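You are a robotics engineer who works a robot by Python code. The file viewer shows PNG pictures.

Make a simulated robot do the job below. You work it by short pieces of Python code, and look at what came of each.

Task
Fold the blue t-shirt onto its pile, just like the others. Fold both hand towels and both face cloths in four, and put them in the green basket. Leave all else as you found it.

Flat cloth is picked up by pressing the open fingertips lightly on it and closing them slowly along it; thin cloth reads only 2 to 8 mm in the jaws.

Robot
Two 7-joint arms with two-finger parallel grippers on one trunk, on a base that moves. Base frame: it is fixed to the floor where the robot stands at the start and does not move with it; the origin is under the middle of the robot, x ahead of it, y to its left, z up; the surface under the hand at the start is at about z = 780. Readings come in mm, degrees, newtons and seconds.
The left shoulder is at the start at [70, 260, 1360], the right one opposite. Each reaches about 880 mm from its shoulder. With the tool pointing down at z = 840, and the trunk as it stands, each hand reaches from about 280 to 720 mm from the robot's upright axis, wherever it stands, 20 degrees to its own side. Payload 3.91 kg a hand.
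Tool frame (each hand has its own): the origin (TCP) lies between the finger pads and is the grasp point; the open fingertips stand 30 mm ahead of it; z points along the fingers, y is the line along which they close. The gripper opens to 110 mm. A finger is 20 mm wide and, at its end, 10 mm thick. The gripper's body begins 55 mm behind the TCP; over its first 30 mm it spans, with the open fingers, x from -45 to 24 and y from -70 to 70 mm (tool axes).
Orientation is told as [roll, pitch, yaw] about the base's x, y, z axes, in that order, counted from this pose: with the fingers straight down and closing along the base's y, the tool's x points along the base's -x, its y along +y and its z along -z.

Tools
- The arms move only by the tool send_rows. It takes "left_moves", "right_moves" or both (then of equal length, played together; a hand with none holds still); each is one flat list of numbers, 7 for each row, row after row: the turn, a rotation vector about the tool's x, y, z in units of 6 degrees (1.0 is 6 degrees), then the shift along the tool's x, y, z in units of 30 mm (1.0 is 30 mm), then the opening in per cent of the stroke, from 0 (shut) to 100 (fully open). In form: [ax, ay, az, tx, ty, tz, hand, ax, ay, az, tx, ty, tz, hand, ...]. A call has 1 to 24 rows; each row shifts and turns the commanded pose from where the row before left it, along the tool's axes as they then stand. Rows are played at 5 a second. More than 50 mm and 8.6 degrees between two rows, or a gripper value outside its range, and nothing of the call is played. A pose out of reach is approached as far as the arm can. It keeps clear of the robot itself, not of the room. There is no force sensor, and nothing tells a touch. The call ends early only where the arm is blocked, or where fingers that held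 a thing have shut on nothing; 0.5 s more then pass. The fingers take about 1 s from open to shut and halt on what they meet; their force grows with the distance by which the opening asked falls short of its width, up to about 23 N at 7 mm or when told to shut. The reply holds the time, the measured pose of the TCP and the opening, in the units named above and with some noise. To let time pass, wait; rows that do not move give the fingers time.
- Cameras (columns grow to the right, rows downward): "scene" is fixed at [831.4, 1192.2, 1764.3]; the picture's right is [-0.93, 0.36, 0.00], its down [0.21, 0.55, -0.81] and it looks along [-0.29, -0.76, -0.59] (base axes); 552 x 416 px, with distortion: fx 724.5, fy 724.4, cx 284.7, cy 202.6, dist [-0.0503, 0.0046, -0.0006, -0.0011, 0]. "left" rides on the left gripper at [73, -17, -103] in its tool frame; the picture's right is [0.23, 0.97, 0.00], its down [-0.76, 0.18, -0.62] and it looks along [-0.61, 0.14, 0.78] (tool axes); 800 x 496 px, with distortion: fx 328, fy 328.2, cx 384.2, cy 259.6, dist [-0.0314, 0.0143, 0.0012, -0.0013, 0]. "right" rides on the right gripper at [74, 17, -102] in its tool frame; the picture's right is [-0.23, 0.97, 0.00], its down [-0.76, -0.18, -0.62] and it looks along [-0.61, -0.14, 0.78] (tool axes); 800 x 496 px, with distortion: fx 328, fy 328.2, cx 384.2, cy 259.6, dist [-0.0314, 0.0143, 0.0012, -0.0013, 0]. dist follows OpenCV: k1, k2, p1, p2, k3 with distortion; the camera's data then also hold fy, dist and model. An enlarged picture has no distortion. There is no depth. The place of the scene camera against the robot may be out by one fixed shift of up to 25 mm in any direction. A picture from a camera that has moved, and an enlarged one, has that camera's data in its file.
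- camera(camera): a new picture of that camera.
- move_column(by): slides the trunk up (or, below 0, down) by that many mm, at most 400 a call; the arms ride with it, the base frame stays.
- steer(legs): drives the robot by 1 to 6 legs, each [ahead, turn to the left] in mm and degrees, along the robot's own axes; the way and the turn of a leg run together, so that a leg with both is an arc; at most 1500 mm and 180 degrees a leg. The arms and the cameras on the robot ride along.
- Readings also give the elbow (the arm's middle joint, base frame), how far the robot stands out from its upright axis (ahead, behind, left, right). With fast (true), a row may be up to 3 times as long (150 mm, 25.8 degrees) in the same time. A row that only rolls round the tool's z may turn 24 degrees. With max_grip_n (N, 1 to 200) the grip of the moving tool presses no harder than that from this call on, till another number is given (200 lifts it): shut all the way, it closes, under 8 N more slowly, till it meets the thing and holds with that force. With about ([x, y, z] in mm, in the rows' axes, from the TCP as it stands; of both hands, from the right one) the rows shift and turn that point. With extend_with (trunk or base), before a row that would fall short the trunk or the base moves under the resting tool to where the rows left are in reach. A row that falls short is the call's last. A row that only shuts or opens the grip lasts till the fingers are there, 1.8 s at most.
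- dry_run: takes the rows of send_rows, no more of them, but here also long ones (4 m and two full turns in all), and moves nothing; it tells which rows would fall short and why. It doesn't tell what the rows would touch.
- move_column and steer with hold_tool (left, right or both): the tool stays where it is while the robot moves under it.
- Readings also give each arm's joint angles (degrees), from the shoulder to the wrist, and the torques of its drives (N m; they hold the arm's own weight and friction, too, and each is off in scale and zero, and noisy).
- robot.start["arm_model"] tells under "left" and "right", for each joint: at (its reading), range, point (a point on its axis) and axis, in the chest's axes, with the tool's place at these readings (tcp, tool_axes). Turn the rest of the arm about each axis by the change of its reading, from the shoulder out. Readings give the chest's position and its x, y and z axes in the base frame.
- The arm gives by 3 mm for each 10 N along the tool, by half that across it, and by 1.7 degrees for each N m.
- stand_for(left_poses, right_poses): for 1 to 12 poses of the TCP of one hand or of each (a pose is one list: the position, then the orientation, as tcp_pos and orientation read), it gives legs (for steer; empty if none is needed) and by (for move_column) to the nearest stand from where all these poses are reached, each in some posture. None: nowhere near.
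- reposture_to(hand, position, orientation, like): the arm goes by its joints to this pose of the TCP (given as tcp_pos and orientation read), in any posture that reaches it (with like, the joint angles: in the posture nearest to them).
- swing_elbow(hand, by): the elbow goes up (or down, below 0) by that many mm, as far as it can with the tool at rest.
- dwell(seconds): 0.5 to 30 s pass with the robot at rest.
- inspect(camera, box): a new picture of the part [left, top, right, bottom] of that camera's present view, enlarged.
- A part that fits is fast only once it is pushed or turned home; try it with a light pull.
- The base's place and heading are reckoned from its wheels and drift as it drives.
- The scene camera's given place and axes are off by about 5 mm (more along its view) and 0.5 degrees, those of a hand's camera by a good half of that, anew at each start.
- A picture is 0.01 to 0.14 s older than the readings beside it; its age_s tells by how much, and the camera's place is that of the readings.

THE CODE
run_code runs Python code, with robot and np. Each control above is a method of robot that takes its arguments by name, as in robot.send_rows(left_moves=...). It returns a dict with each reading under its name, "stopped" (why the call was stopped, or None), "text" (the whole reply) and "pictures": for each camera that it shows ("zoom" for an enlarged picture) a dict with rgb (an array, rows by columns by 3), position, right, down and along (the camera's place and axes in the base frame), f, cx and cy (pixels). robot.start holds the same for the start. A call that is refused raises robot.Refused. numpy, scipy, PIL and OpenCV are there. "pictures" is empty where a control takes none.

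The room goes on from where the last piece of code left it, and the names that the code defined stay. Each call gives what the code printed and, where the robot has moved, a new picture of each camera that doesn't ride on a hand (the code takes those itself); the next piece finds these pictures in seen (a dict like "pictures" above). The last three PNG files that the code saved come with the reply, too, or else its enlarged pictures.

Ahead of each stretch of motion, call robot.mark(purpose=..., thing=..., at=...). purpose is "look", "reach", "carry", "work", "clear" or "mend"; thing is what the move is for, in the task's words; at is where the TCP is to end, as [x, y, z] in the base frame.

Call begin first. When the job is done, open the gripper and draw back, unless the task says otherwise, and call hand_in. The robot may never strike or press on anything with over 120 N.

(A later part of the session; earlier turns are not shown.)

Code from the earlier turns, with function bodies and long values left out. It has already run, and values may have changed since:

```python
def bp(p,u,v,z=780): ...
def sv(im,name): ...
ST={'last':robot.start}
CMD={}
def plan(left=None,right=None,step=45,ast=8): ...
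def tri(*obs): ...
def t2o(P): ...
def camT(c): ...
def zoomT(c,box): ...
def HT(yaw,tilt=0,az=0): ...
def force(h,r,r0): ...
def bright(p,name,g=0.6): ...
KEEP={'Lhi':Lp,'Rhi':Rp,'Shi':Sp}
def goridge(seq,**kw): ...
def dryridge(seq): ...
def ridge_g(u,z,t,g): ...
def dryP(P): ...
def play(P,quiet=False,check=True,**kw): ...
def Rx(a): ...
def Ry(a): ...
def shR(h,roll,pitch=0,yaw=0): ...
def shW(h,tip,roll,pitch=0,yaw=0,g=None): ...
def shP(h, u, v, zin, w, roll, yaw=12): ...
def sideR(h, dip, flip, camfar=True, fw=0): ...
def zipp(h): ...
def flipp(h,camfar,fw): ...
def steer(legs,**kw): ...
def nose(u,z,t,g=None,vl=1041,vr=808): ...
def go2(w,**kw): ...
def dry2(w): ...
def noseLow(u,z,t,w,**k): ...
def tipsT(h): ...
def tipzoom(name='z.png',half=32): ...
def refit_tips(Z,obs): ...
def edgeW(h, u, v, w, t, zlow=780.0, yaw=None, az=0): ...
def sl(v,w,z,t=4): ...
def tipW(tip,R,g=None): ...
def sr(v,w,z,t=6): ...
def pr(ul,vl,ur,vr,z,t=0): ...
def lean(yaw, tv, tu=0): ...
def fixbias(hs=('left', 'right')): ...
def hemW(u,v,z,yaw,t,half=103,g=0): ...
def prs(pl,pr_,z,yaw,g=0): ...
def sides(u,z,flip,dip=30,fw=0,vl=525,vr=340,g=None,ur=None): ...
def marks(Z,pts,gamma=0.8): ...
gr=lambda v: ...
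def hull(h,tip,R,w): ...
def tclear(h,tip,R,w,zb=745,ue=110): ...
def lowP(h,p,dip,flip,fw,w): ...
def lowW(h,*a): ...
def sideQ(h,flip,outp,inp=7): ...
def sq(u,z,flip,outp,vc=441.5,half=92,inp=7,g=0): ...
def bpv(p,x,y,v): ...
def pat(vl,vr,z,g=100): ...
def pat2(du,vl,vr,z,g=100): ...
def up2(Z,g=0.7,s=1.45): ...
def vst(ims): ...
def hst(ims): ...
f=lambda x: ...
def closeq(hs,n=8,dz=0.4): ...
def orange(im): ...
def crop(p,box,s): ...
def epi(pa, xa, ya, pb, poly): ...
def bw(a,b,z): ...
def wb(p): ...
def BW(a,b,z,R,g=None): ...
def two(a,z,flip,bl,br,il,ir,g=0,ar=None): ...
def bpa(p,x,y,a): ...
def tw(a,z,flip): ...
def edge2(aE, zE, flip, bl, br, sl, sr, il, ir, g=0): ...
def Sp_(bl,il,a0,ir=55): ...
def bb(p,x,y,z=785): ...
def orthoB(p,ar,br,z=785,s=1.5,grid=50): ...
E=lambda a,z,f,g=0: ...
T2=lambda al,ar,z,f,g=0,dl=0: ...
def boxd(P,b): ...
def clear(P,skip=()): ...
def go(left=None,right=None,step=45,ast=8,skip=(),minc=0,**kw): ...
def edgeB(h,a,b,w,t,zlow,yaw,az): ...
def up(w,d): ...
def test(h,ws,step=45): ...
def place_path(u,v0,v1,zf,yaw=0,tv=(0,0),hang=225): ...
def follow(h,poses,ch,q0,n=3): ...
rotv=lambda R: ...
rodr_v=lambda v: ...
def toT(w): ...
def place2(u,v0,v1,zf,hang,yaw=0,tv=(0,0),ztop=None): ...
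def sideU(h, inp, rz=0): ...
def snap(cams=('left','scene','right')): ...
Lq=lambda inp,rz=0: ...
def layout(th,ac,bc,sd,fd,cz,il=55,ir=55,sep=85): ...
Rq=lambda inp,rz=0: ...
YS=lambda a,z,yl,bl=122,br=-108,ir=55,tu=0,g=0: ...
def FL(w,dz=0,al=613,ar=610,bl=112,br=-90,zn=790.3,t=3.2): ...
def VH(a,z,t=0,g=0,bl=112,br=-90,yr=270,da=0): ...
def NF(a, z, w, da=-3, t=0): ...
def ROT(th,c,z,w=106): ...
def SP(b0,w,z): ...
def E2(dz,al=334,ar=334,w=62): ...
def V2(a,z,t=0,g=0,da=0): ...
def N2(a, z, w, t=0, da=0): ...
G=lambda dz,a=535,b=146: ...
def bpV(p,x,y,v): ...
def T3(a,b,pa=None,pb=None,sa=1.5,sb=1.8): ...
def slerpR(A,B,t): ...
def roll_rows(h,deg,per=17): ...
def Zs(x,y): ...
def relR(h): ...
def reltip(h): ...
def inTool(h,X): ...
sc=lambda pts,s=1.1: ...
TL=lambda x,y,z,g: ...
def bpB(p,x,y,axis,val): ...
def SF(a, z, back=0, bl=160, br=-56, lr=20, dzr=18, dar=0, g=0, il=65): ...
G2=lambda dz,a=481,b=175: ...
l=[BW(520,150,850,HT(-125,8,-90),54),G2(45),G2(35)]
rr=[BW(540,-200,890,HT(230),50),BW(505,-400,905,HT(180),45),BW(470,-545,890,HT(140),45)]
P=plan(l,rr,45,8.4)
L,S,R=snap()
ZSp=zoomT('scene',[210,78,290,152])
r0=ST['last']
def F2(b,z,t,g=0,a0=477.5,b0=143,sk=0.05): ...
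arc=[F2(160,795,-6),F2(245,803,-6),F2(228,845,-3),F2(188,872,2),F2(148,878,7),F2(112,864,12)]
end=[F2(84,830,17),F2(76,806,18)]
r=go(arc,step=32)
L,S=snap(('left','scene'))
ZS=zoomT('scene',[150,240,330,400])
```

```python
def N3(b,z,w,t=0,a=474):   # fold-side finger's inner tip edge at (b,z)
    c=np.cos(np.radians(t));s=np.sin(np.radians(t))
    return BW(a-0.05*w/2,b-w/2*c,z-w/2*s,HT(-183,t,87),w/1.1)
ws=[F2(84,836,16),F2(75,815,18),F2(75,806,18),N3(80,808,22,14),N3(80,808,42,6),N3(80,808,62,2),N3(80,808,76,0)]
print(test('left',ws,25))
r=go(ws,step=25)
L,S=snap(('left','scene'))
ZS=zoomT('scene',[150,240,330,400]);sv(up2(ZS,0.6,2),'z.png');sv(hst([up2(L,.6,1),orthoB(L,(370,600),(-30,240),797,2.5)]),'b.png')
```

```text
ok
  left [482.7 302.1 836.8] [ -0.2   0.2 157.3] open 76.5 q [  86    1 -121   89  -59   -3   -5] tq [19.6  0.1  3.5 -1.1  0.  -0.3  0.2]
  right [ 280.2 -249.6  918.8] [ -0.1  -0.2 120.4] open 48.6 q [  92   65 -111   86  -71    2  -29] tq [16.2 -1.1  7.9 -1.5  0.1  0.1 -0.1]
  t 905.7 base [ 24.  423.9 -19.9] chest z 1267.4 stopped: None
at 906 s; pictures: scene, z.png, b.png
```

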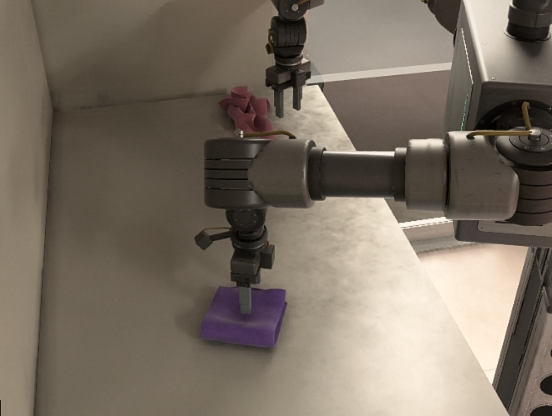

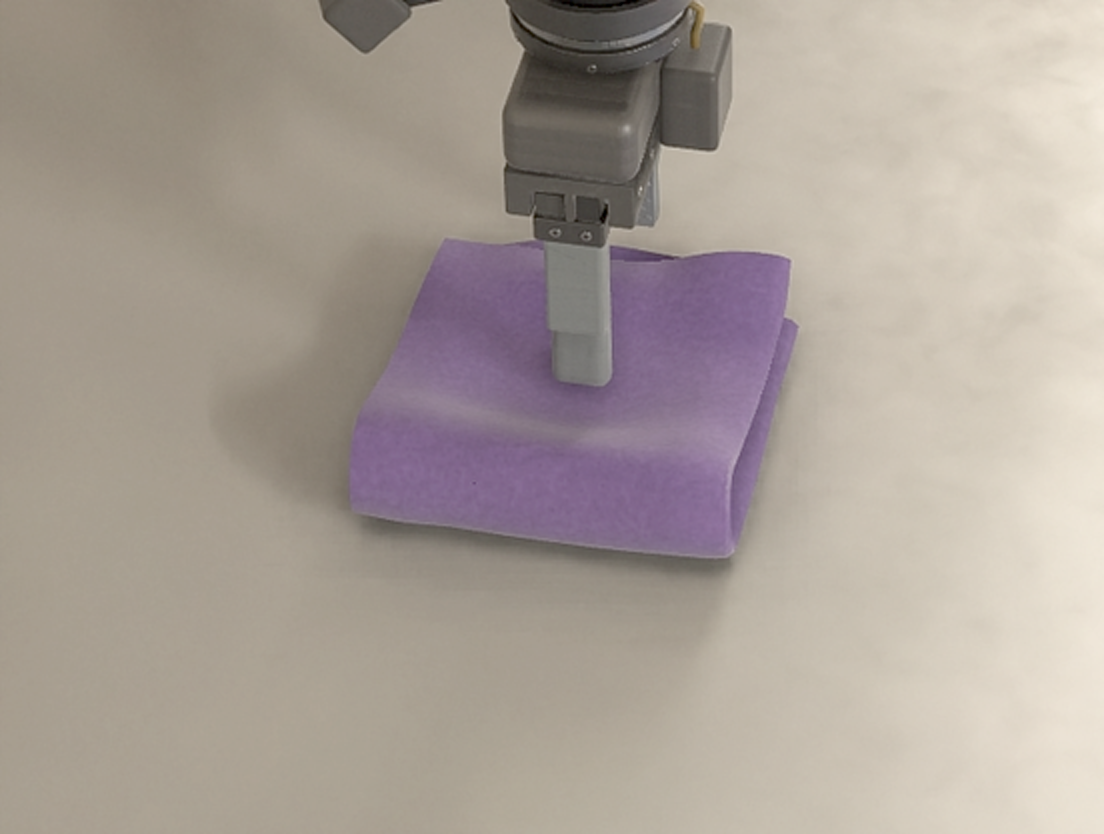

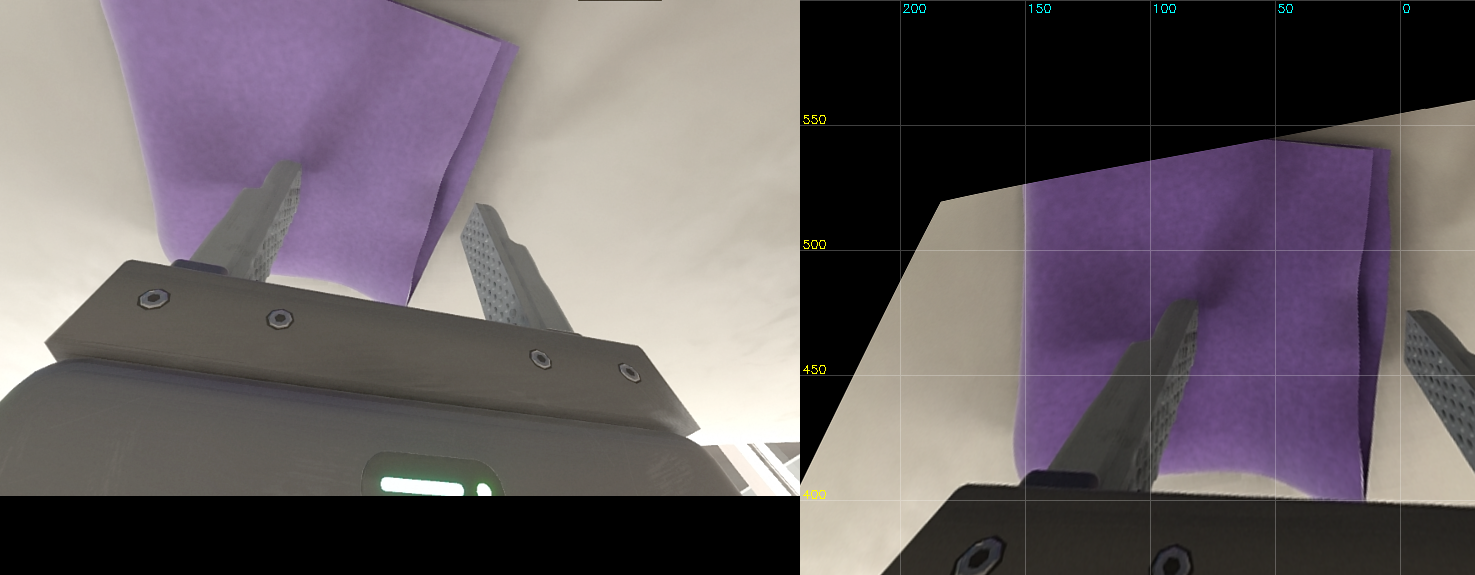

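```python
G3=lambda dz,a=476,b=158,w=68: up(edgeB('left',a,b,w,13.5,780.5,-181,-91),dz)
robot.mark(purpose='reach',thing='purple face cloth',at=G3(0)[0].tolist())
r=go([N3(84,835,74,0),BW(476,95,850,HT(-182,8,-91),64),G3(38)],step=36)
L,S=snap(('left','scene'))
ZS=zoomT('scene',[150,240,330,400]);sv(up2(ZS,0.6,2),'z.png');sv(hst([up2(L,.6,1),orthoB(L,(370,600),(-30,240),800,2.5)]),'b.png')
```

```text
left [515.8 385.5 857.3] [ 13.3   0.  159.2] open 67.3 q [  87   24 -120  103  -47   -5  -16] tq [19.8  0.3  4.  -0.6  0.3 -0.2  0.3]
  right [ 279.9 -250.3  918.3] [ -0.1  -0.3 120.4] open 48.6 q [  92   65 -111   86  -71    2  -29] tq [15.9 -1.5  7.5 -2.1  0.1  0.2  0. ]
  t 907.4 base [ 24.  423.9 -19.9] chest z 1266.7 stopped: None
at 907 s; pictures: scene, z.png, b.png
```

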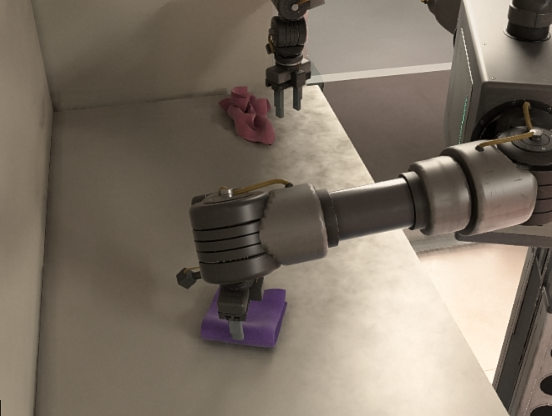

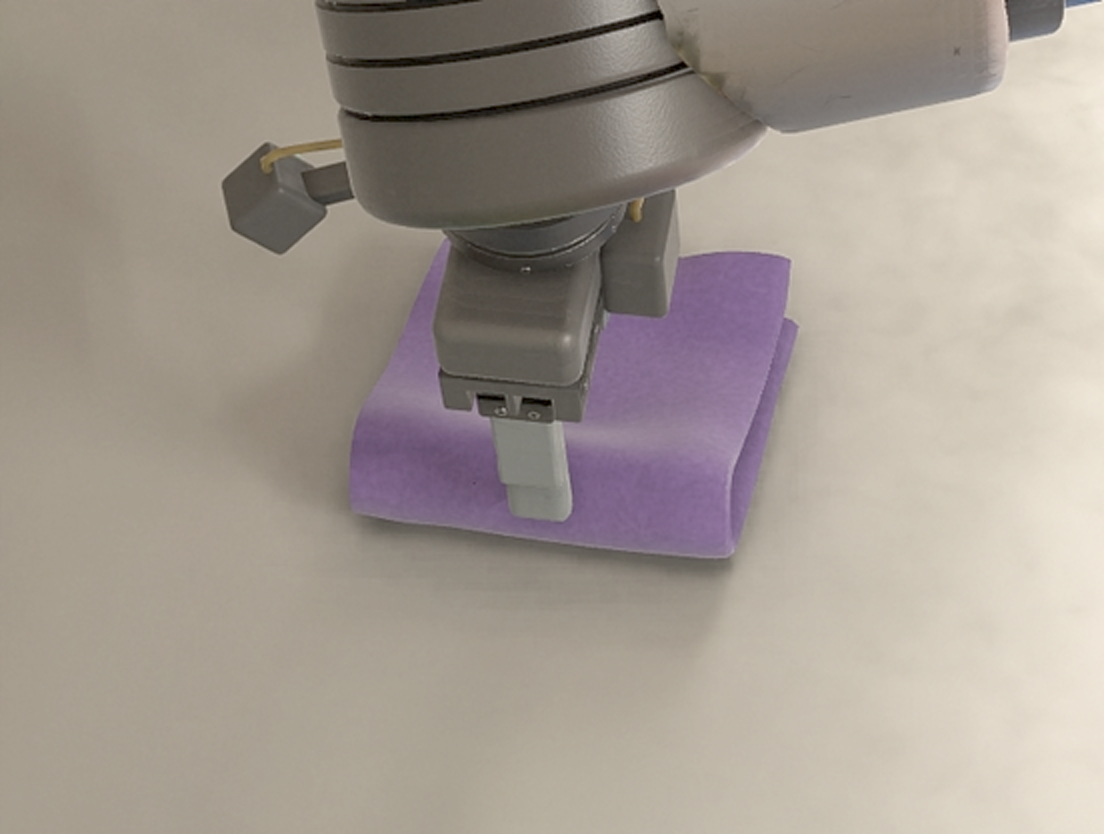

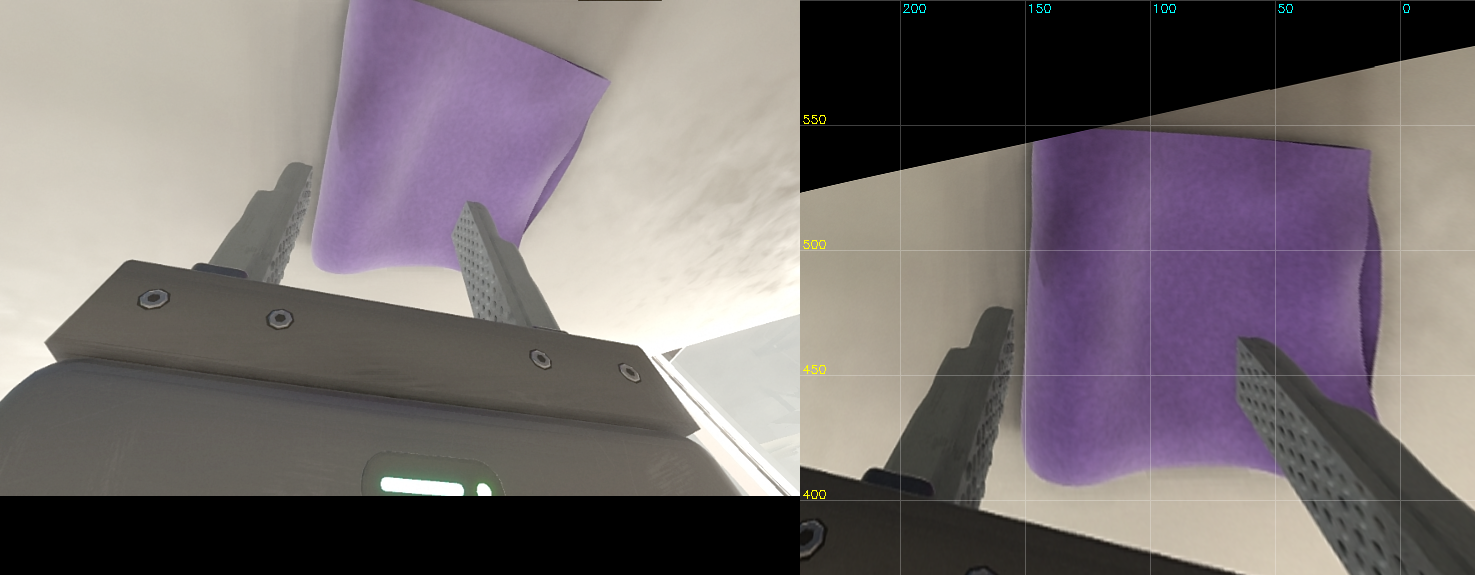

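```python
r0=ST['last']
r=go([G3(14,478,155),G3(0,478,155),G3(0,478,155)],step=20,quiet=True)
print(force('left',r,r0).round(1))
r=closeq(('left',),8,0.5)
L,S=snap(('left','scene'))
ZS=zoomT('scene',[150,240,330,400]);sv(up2(ZS,0.6,2),'z.png');sv(up2(L,.6,1.3),'b.png')
```

```text
[ 0.1 -1.7 -2.3]
  left [516.8 381.9 822.1] [ 13.6   0.2 159.3] open 17.3 q [  84   22 -122   98  -44   -6  -18] tq [17.   2.1  2.5 -1.  -0.5 -0.4  0.3]
  right [ 279.7 -249.7  918.8] [ -0.1  -0.2 120.4] open 48.6 q [  92   65 -111   86  -71    2  -29] tq [16.7 -0.8  7.8 -1.6  0.1  0.2  0. ]
  t 911.7 base [ 24.  423.9 -19.9] chest z 1266.6 stopped: None
at 912 s; pictures: scene, z.png, b.png
```

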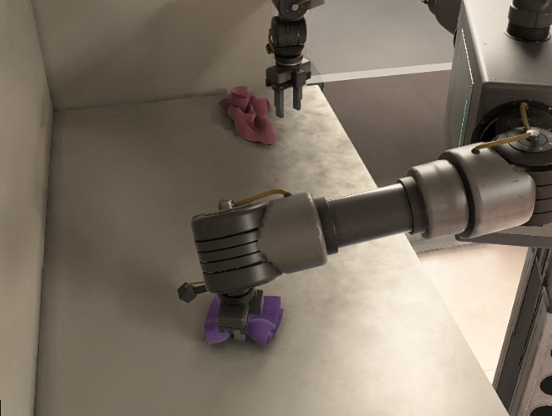

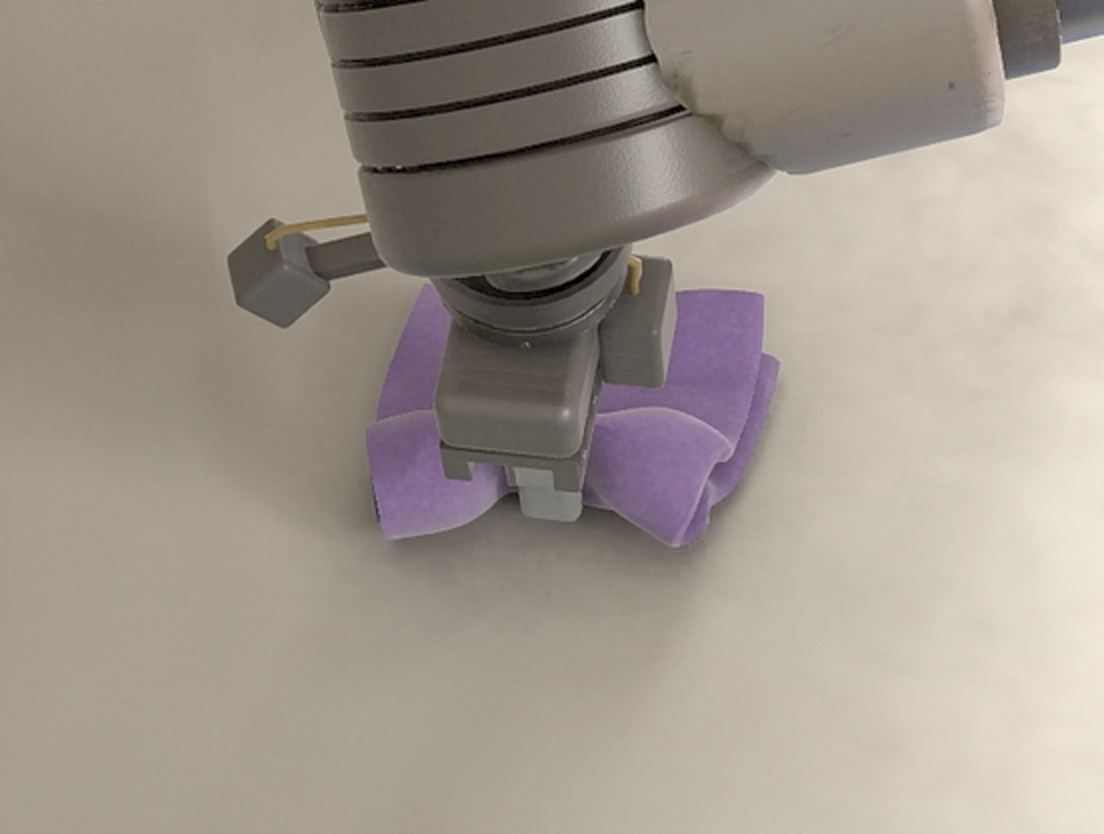

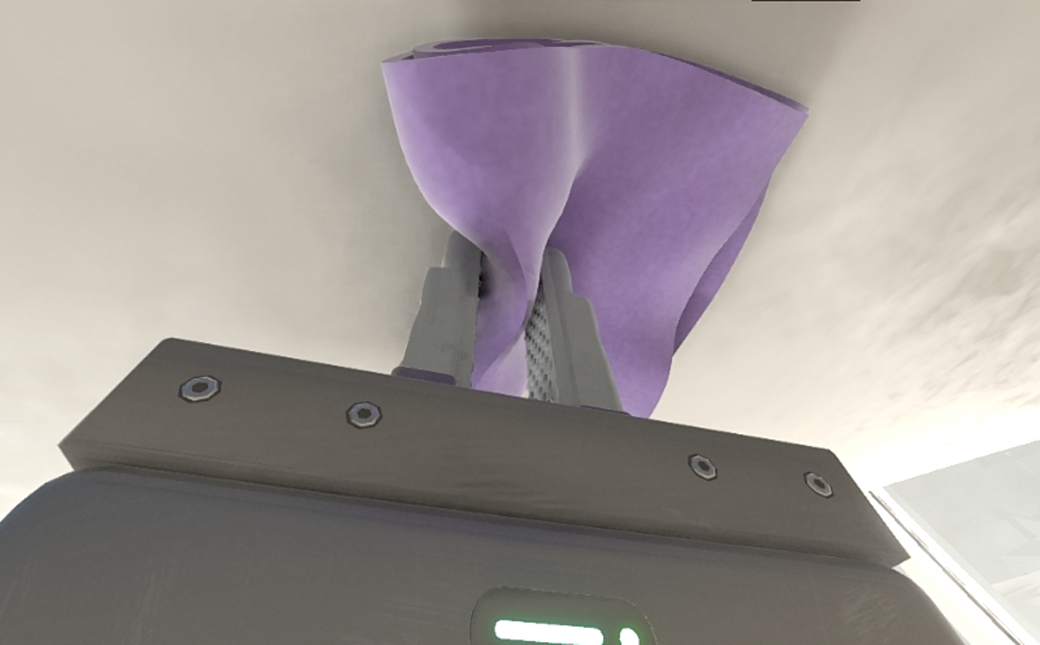

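```python
robot.mark(purpose='carry',thing='purple face cloth',at=t2o([678,1000,890]).tolist())
r=go([BW(478,120,840,HT(-181,12,-91),0),BW(485,135,920,HT(-176,10,-91)),tipW([560,480,985],HT(-188,8,-98))],step=42)
L,S=snap(('left','scene'))
ZS=zoomT('scene',[130,210,310,390]);sv(up2(ZS,0.6,2),'z.png');sv(up2(L,.6,1.3),'b.png')
```

```text
left [ 560.7  484.2 1013.6] [  7.9  -0.1 172.1] open 16.7 q [ 109   39 -118  116  -62    7   -2] tq [17.5 -2.9  4.2 -2.7  0.1 -0.2  0.3]
  right [ 280.6 -250.   918.5] [ -0.1  -0.3 120.4] open 48.6 q [  92   65 -111   86  -71    2  -29] tq [15.7 -0.8  7.3 -1.7  0.1  0.2 -0. ]
  t 913.8 base [ 24.  423.9 -19.9] chest z 1266.3 stopped: None
at 916 s; pictures: scene, z.png, b.png
```

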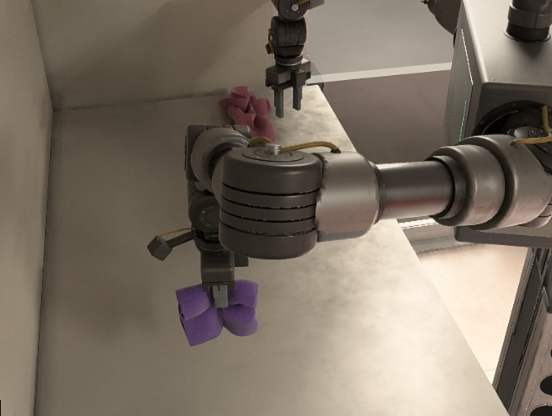

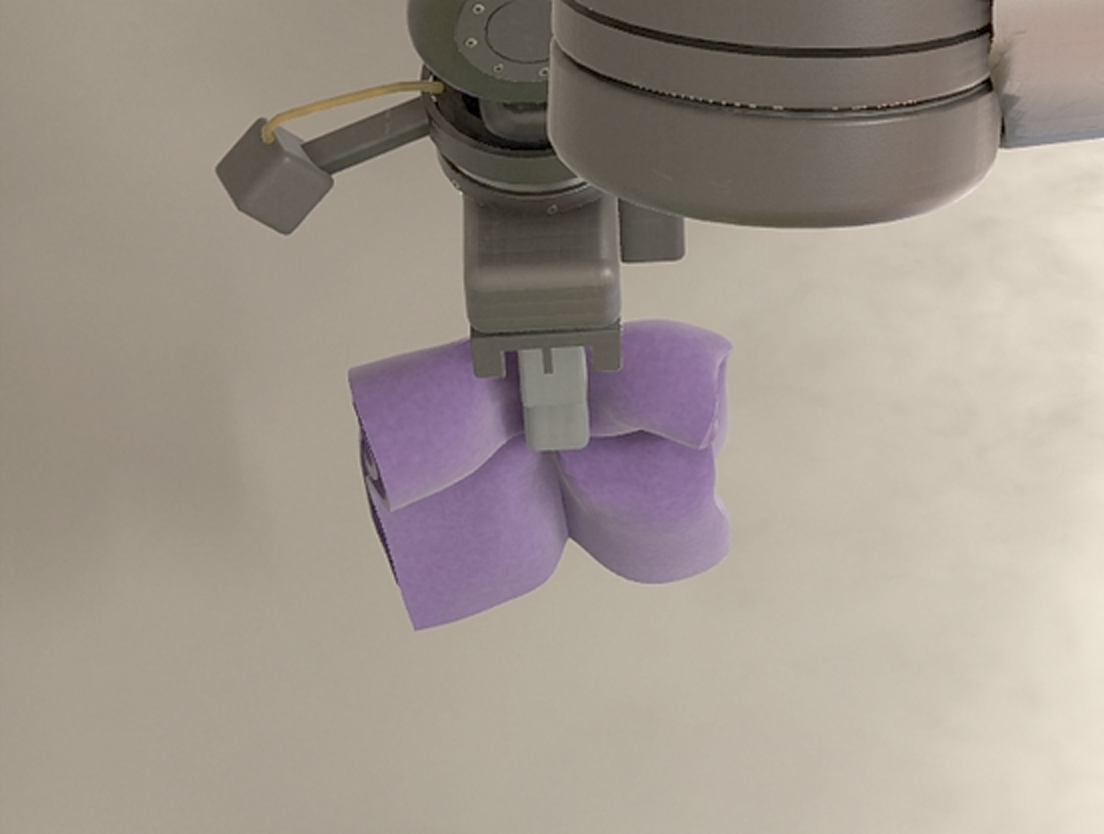

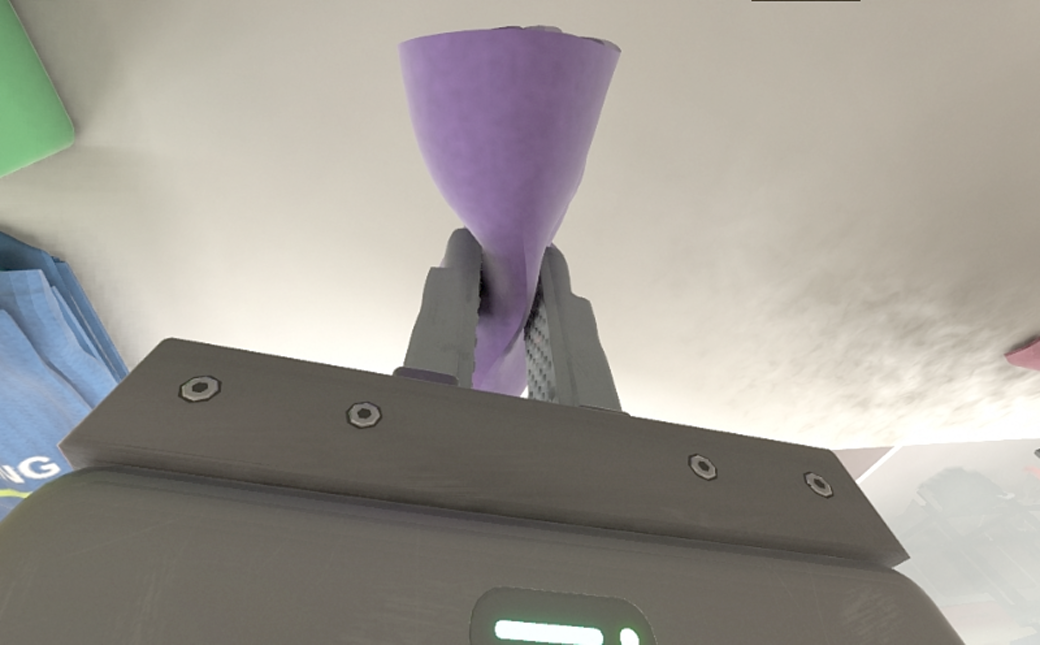

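```python
print(bpV(ZS,415/2,630/2,495),bpV(ZS,660/2,583/2,495),bpV(ZS,568/2,538/2,475),bpV(ZS,730/2,530/2,480))
LB=lambda tv: lean(-180,tv)
ws=[tipW([630,700,1000],LB(-12)),tipW([675,850,975],LB(-20)),tipW([680,890,928],LB(-22)),tipW([680,930,900],LB(-20)),tipW([680,975,875],LB(-12)),tipW([680,992,858],LB(-8))]
for i in range(3,7): print(i,test('left',ws[:i],36))
```

```text
[616. 495. 903.] [529. 495. 905.] [558. 475. 915.] [501. 480. 910.]
3 ok
4 ok
5 ok
6 ok
at 916 s; pictures: scene
```

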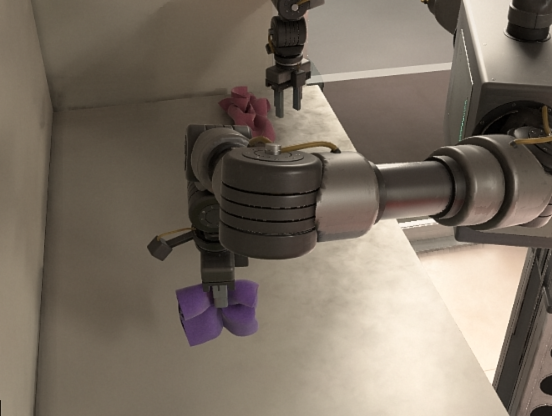

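```python
ws=[tipW([630,700,1000],LB(-12)),tipW([675,850,972],LB(-20)),tipW([680,908,915],LB(-24)),tipW([680,950,890],LB(-20)),tipW([680,984,868],LB(-12))]
print(test('left',ws,36))
r=go(ws,step=[45,45,36,24,20],skip=('basket',))
L=snap(('left',))[0];sv(up2(L,.7,1.6),'b.png')
```

```text
ok
  left [678.7 991.4 895.9] [  12.    -0.1 -179.8] open 16.3 q [  82   59 -139   25  -51   58  -84] tq [14.3  5.4 -0.1 -6.7 -0.  -0.1  0.2]
  right [ 280.4 -249.3  919. ] [ -0.1  -0.2 120.4] open 48.6 q [  92   65 -111   86  -71    2  -29] tq [16.6 -0.8  7.6 -1.4  0.1  0.2 -0. ]
  t 919.8 base [ 24.  423.9 -19.9] chest z 1266.6 stopped: None
at 920 s; pictures: scene, b.png
```

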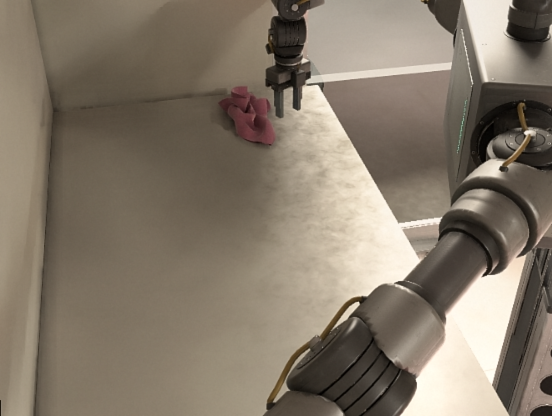

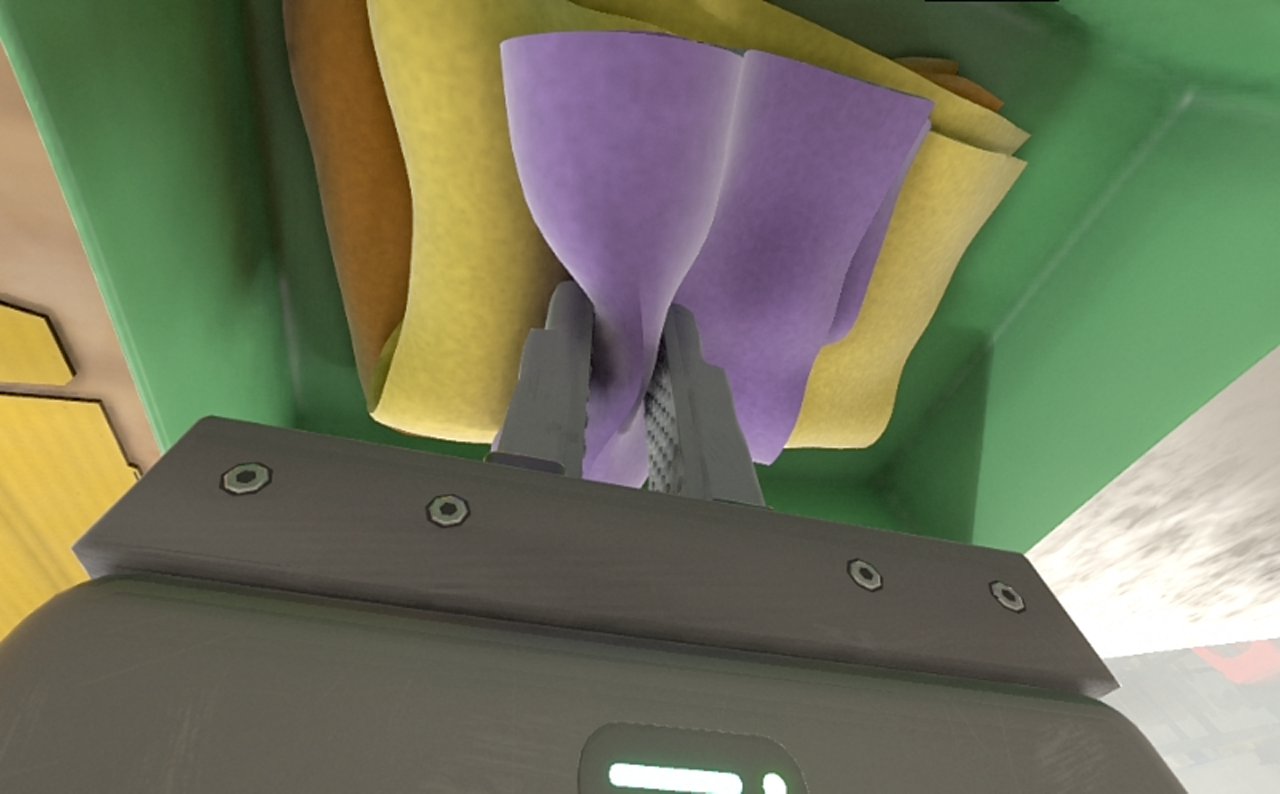

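```python
print('open end',bp(L,933/1.6,100/1.6,850).round(),bp(L,775/1.6,462/1.6,860).round(),'yellow end',bp(L,412/1.6,200/1.6,845).round(),bp(L,1028/1.6,160/1.6,820).round())
La=L
r0=ST['last']
ws=[tipW([680,988,856],LB(-9))]
r=go(ws,step=12,skip=('basket',),quiet=True)
print(np.array(r['left_tcp_pos'])-CMD['left'][0])
robot.mark(purpose='clear',thing='purple face cloth',at=t2o([670,1000,930]).tolist())
ws=[tipW([680,996,857],LB(-7),30),tipW([680,1005,858],LB(-4),48),tipW([680,1014,862],LB(-1),64),tipW([678,1016,875],LB(0),70),tipW([672,1005,910],LB(0),72)]
print(test('left',ws,36))
r=go(ws,step=36,skip=('basket',))
L=snap(('left',))[0];sv(up2(L,.7,1.6),'b.png')
```

```text
open end [749. 907. 850.] [619. 900. 860.] yellow end [ 696. 1040.  845.] [740. 829. 820.]
  err left [-2.1  1.6 -0.8]
[-2.1  1.6 -0.8]
ok
  left [ 670.8 1006.1  938.5] [   0.1   -0.2 -179.8] open 79.6 q [  93   66 -125   38  -70   26  -93] tq [12.9 -2.   1.5 -4.5 -0.1 -0.1  0.2]
  right [ 280.7 -249.4  918.8] [  0.   -0.2 120.4] open 48.6 q [  92   65 -111   86  -71    2  -29] tq [16.6 -0.6  7.8 -1.1  0.1  0.1  0.1]
  t 922.5 base [ 24.  423.9 -19.9] chest z 1266.3 stopped: None
at 923 s; pictures: scene, b.png
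```

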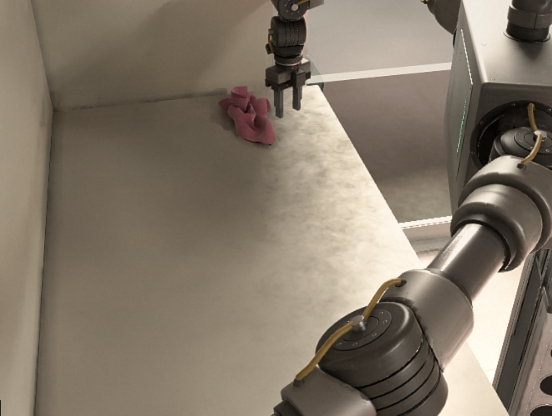

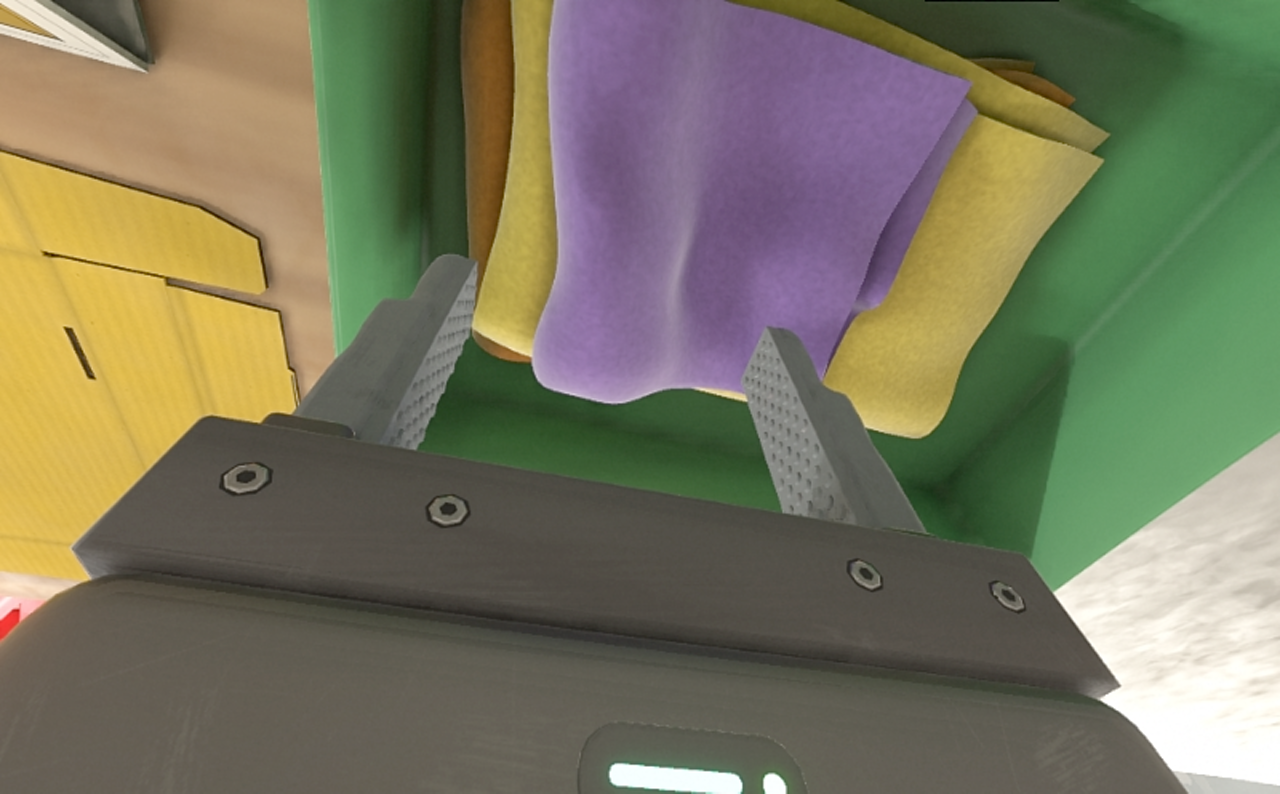

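```python
Lb=L
r=go([tipW([660,960,960],LB(0),70),tipW([640,880,990],HT(-172),64)],step=45,skip=('basket',))
Lc=snap(('left',))[0];sv(up2(Lc,.7,1.6),'b.png')
Zc=zoomT('left',[150,0,480,260]);sv(up2(Zc,.7,1.6),'z.png')
```

```text
left [ 638.1  880.5 1019.1] [  -0.1   -0.1 -172. ] open 70.7 q [ 116   75 -123   82  -84    8  -57] tq [ 11.6 -12.3   4.3  -2.4   0.   -0.2   0.2]
  right [ 280.  -250.1  918.5] [ -0.1  -0.3 120.4] open 48.6 q [  92   65 -111   86  -71    2  -29] tq [16.2 -0.9  7.8 -1.8  0.2  0.2  0. ]
  t 923.8 base [ 24.  423.9 -19.9] chest z 1266.3 stopped: None
at 924 s; pictures: scene, b.png, z.png
```

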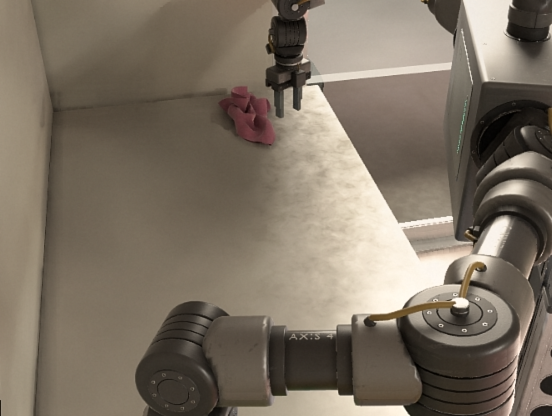

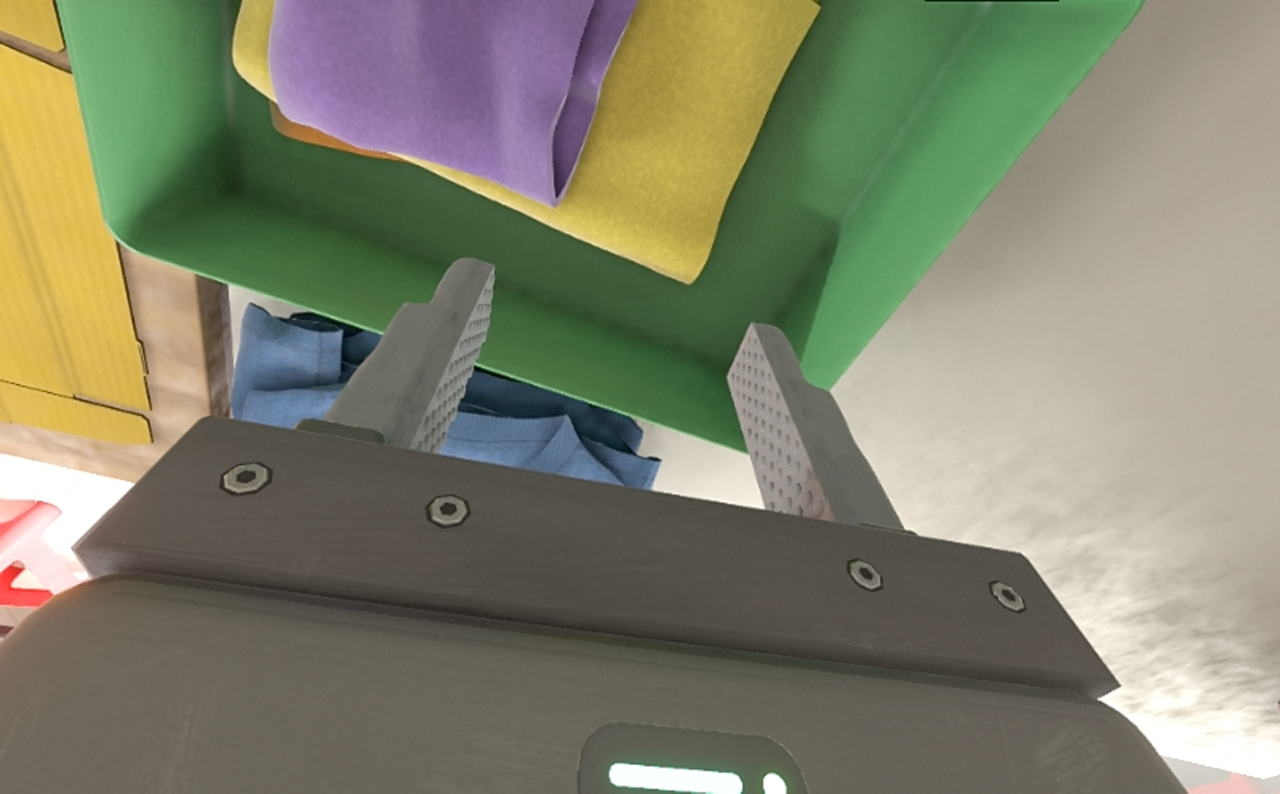

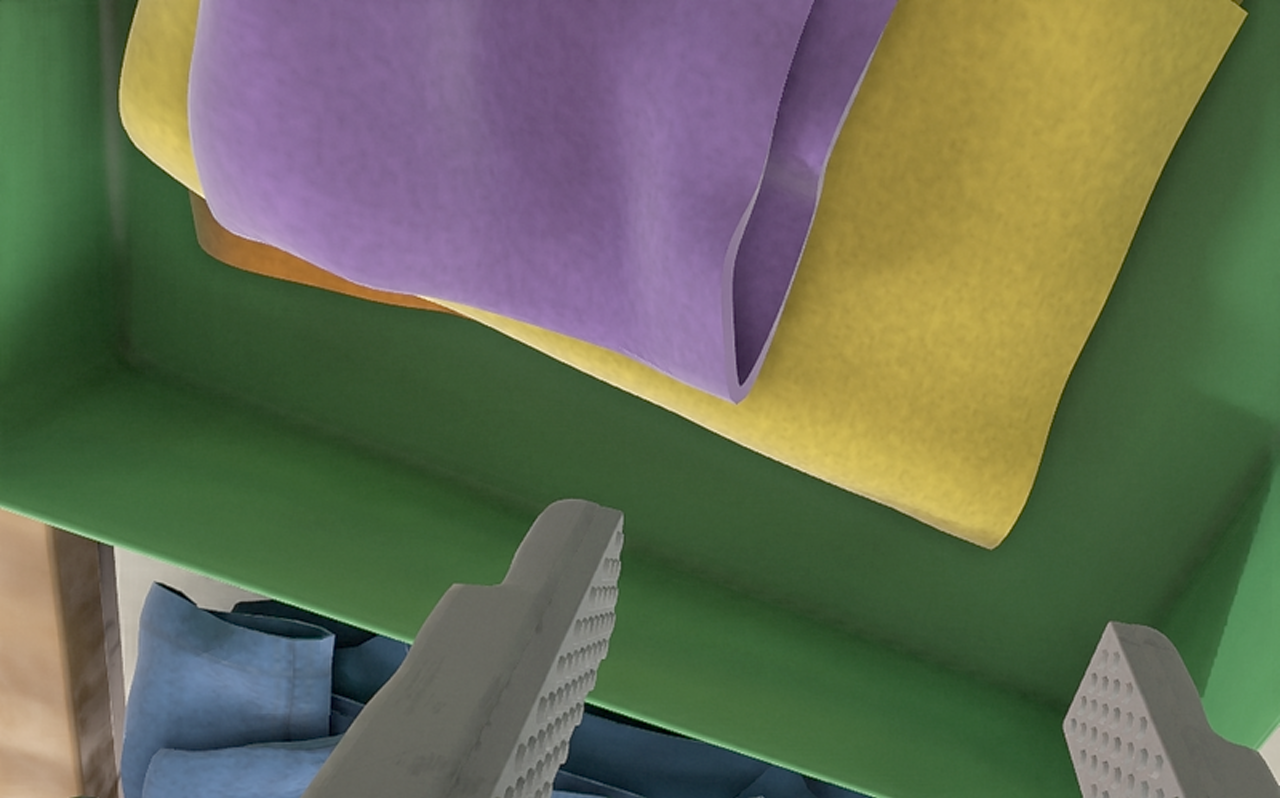

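```python
s=1.6
print('open near corner',tri((La,775/s,462/s),(Lc,555/s,206/s)))
print('open far corner',tri((La,933/s,100/s),(Lb,970/s,82/s)))
print('fold near corner',tri((Lb,540/s,380/s),(Lc,285/s,115/s)))
print('roll top',tri((Lb,615/s,403/s),(Lc,370/s,150/s)))
print('yellow',tri((Lb,1103/s,160/s),(Lc,820/s,7/s)),tri((Lb,922/s,437/s),(Lc,693/s,283/s)))
R=camT('right');ZRp=zoomT('right',[250,0,420,110]);ZSp=zoomT('scene',[225,105,290,152])
sv(up2(ZRp,.7,1.4),'b.png');sv(up2(ZSp,.65,1.8),'z.png')
```

```text
open near corner (array([623.1, 905.1, 864.8]), [0.8, 0.8])
open far corner (array([747.9, 918.6, 863. ]), [0.6, 0.6])
fold near corner (array([ 618.9, 1023.6,  870.7]), [0.0, 0.0])
roll top (array([615. , 990.9, 868. ]), [2.2, 2.2])
yellow (array([738.9, 816.5, 808.9]), [0.0, 0.0]) (array([596.5, 814. , 822.9]), [0.6, 0.6])
at 924 s; pictures: b.png, z.png
```

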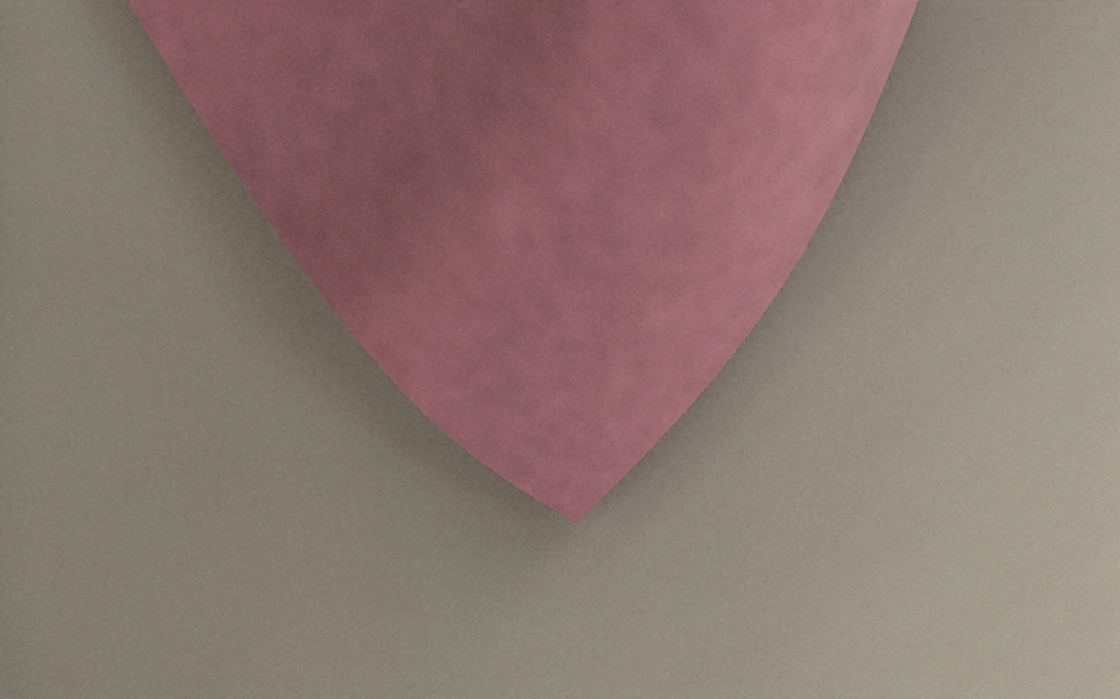

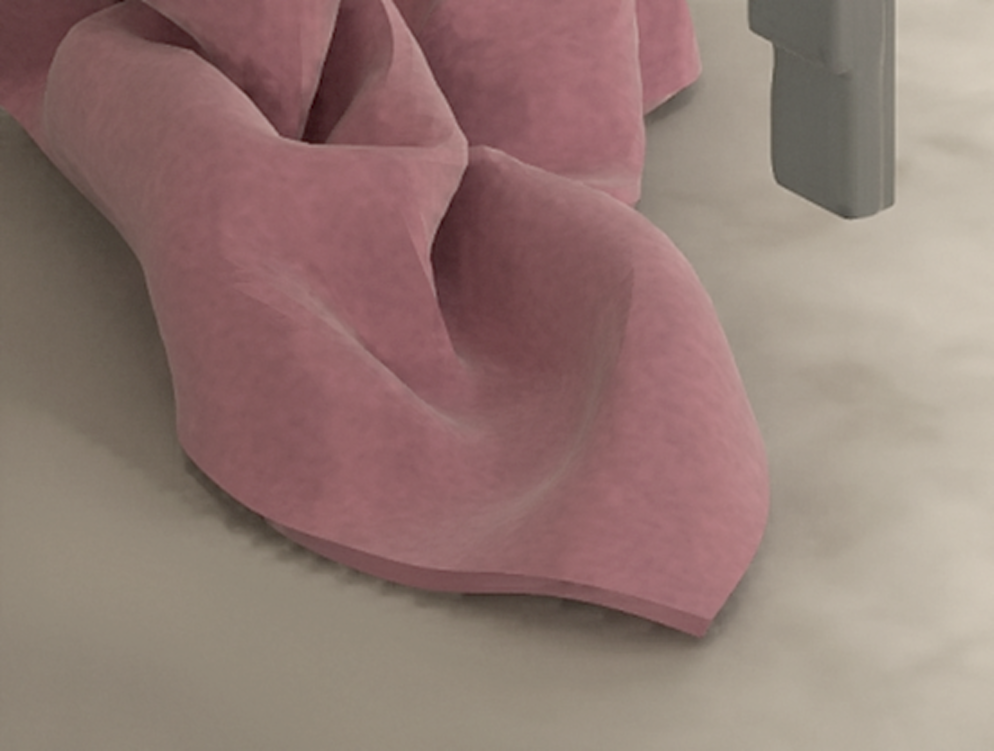

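```python
print('purple fold far',bp(Lb,549/s,60/s,875).round(),bp(Lb,557/s,240/s,875).round())
print('K3',T3((577,524),(712,618),ZRp,ZSp,1.4,1.8))
pr_=[(x/1.8,y/1.8) for x,y in [(712,618),(745,570),(768,510),(765,450),(740,380),(712,300),(670,240),(635,205)]]
for q in ((640,455),(710,380),(780,290),(835,195),(880,95),(917,2)):
    X,e,m=epi(ZRp,q[0]/1.4,q[1]/1.4,ZSp,pr_);print('right',wb(X).round(),e,(m*1.8).round())
pl_=[(x/1.8,y/1.8) for x,y in [(712,618),(620,590),(530,573),(440,570),(350,550),(270,515),(185,450)]]
for q in ((500,475),(410,395),(320,295),(230,165),(130,2)):
    X,e,m=epi(ZRp,q[0]/1.4,q[1]/1.4,ZSp,pl_);print('left',wb(X).round(),e,(m*1.8).round())
```

```text
purple fold far [ 724. 1037.  875.] [ 677. 1026.  875.]
K3 (array([ 513.7, -558.2,  782.1]), [0.4, 0.4])
right [ 512. -567.  780.] 0.0 [724. 599.]
right [ 510. -578.  780.] 0.0 [743. 572.]
right [ 509. -588.  781.] 0.0 [758. 535.]
right [ 509. -597.  779.] 0.0 [765. 518.]
right [ 510. -606.  774.] 0.0 [765. 518.]
right [ 512. -614.  768.] 0.0 [763. 522.]
left [ 523. -558.  785.] 0.1 [655. 601.]
left [ 533. -559.  787.] 0.0 [594. 585.]
left [ 545. -561.  787.] 0.1 [529. 572.]
left [ 557. -565.  785.] 0.1 [466. 571.]
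left [ 570. -570.  783.] 0.0 [394. 560.]
at 924 s; pictures: none, as the robot has not moved
```

```python
az=-52;dv=np.array([np.cos(np.radians(az)),np.sin(np.radians(az))]);K3=np.array([513.7,-558.2])
def GK(dz,off=5,w=52,t=4): return up(edgeB('right',*(K3-off*dv),w,t,779.7,az+90,az),dz)
l=[tipW([590,730,1010],HT(-150),58),BW(490,380,990,Rx(-35)@HT(-100),54),BW(470,280,975,sideQ('left',90,0,15),50)]
rr=[BW(490,-555,875,HT(105),46),BW(515,-568,850,HT(68),47),GK(38)]
P=plan(l,rr,45,8.4);print(len(P['left']),dryP(P),clear(P))
robot.mark(purpose='reach',thing='pink face cloth',at=GK(0)[0].tolist())
r=go(l,rr,ast=8.4)
L,S,R=snap()
sv(hst([up2(R,.7,1),orthoB(R,(460,640),(-680,-500),785,3,25)]),'b.png')
ZSp=zoomT('scene',[225,95,305,157]);sv(up2(ZSp,.65,1.8),'z.png')
```

```text
16 (True, 'every row is in reach') {}
  left [570.8 555.6 981.4] [   0.2  -75.2 -109.9] open 54.1 q [  71   67 -102   93  -14   56   47] tq [13.2  7.9  4.7  0.1  1.2  0.2  0.2]
  right [ 322.6 -294.5  847.8] [-3.7  0.3 18.4] open 51.7 q [ 75  55 -98  62 -66  -1  59] tq [19.1  4.   6.6 -1.4  0.2  0.1 -0.1]
  t 927.7 base [ 24.  423.9 -19.9] chest z 1267.2 stopped: None
at 928 s; pictures: scene, b.png, z.png
```

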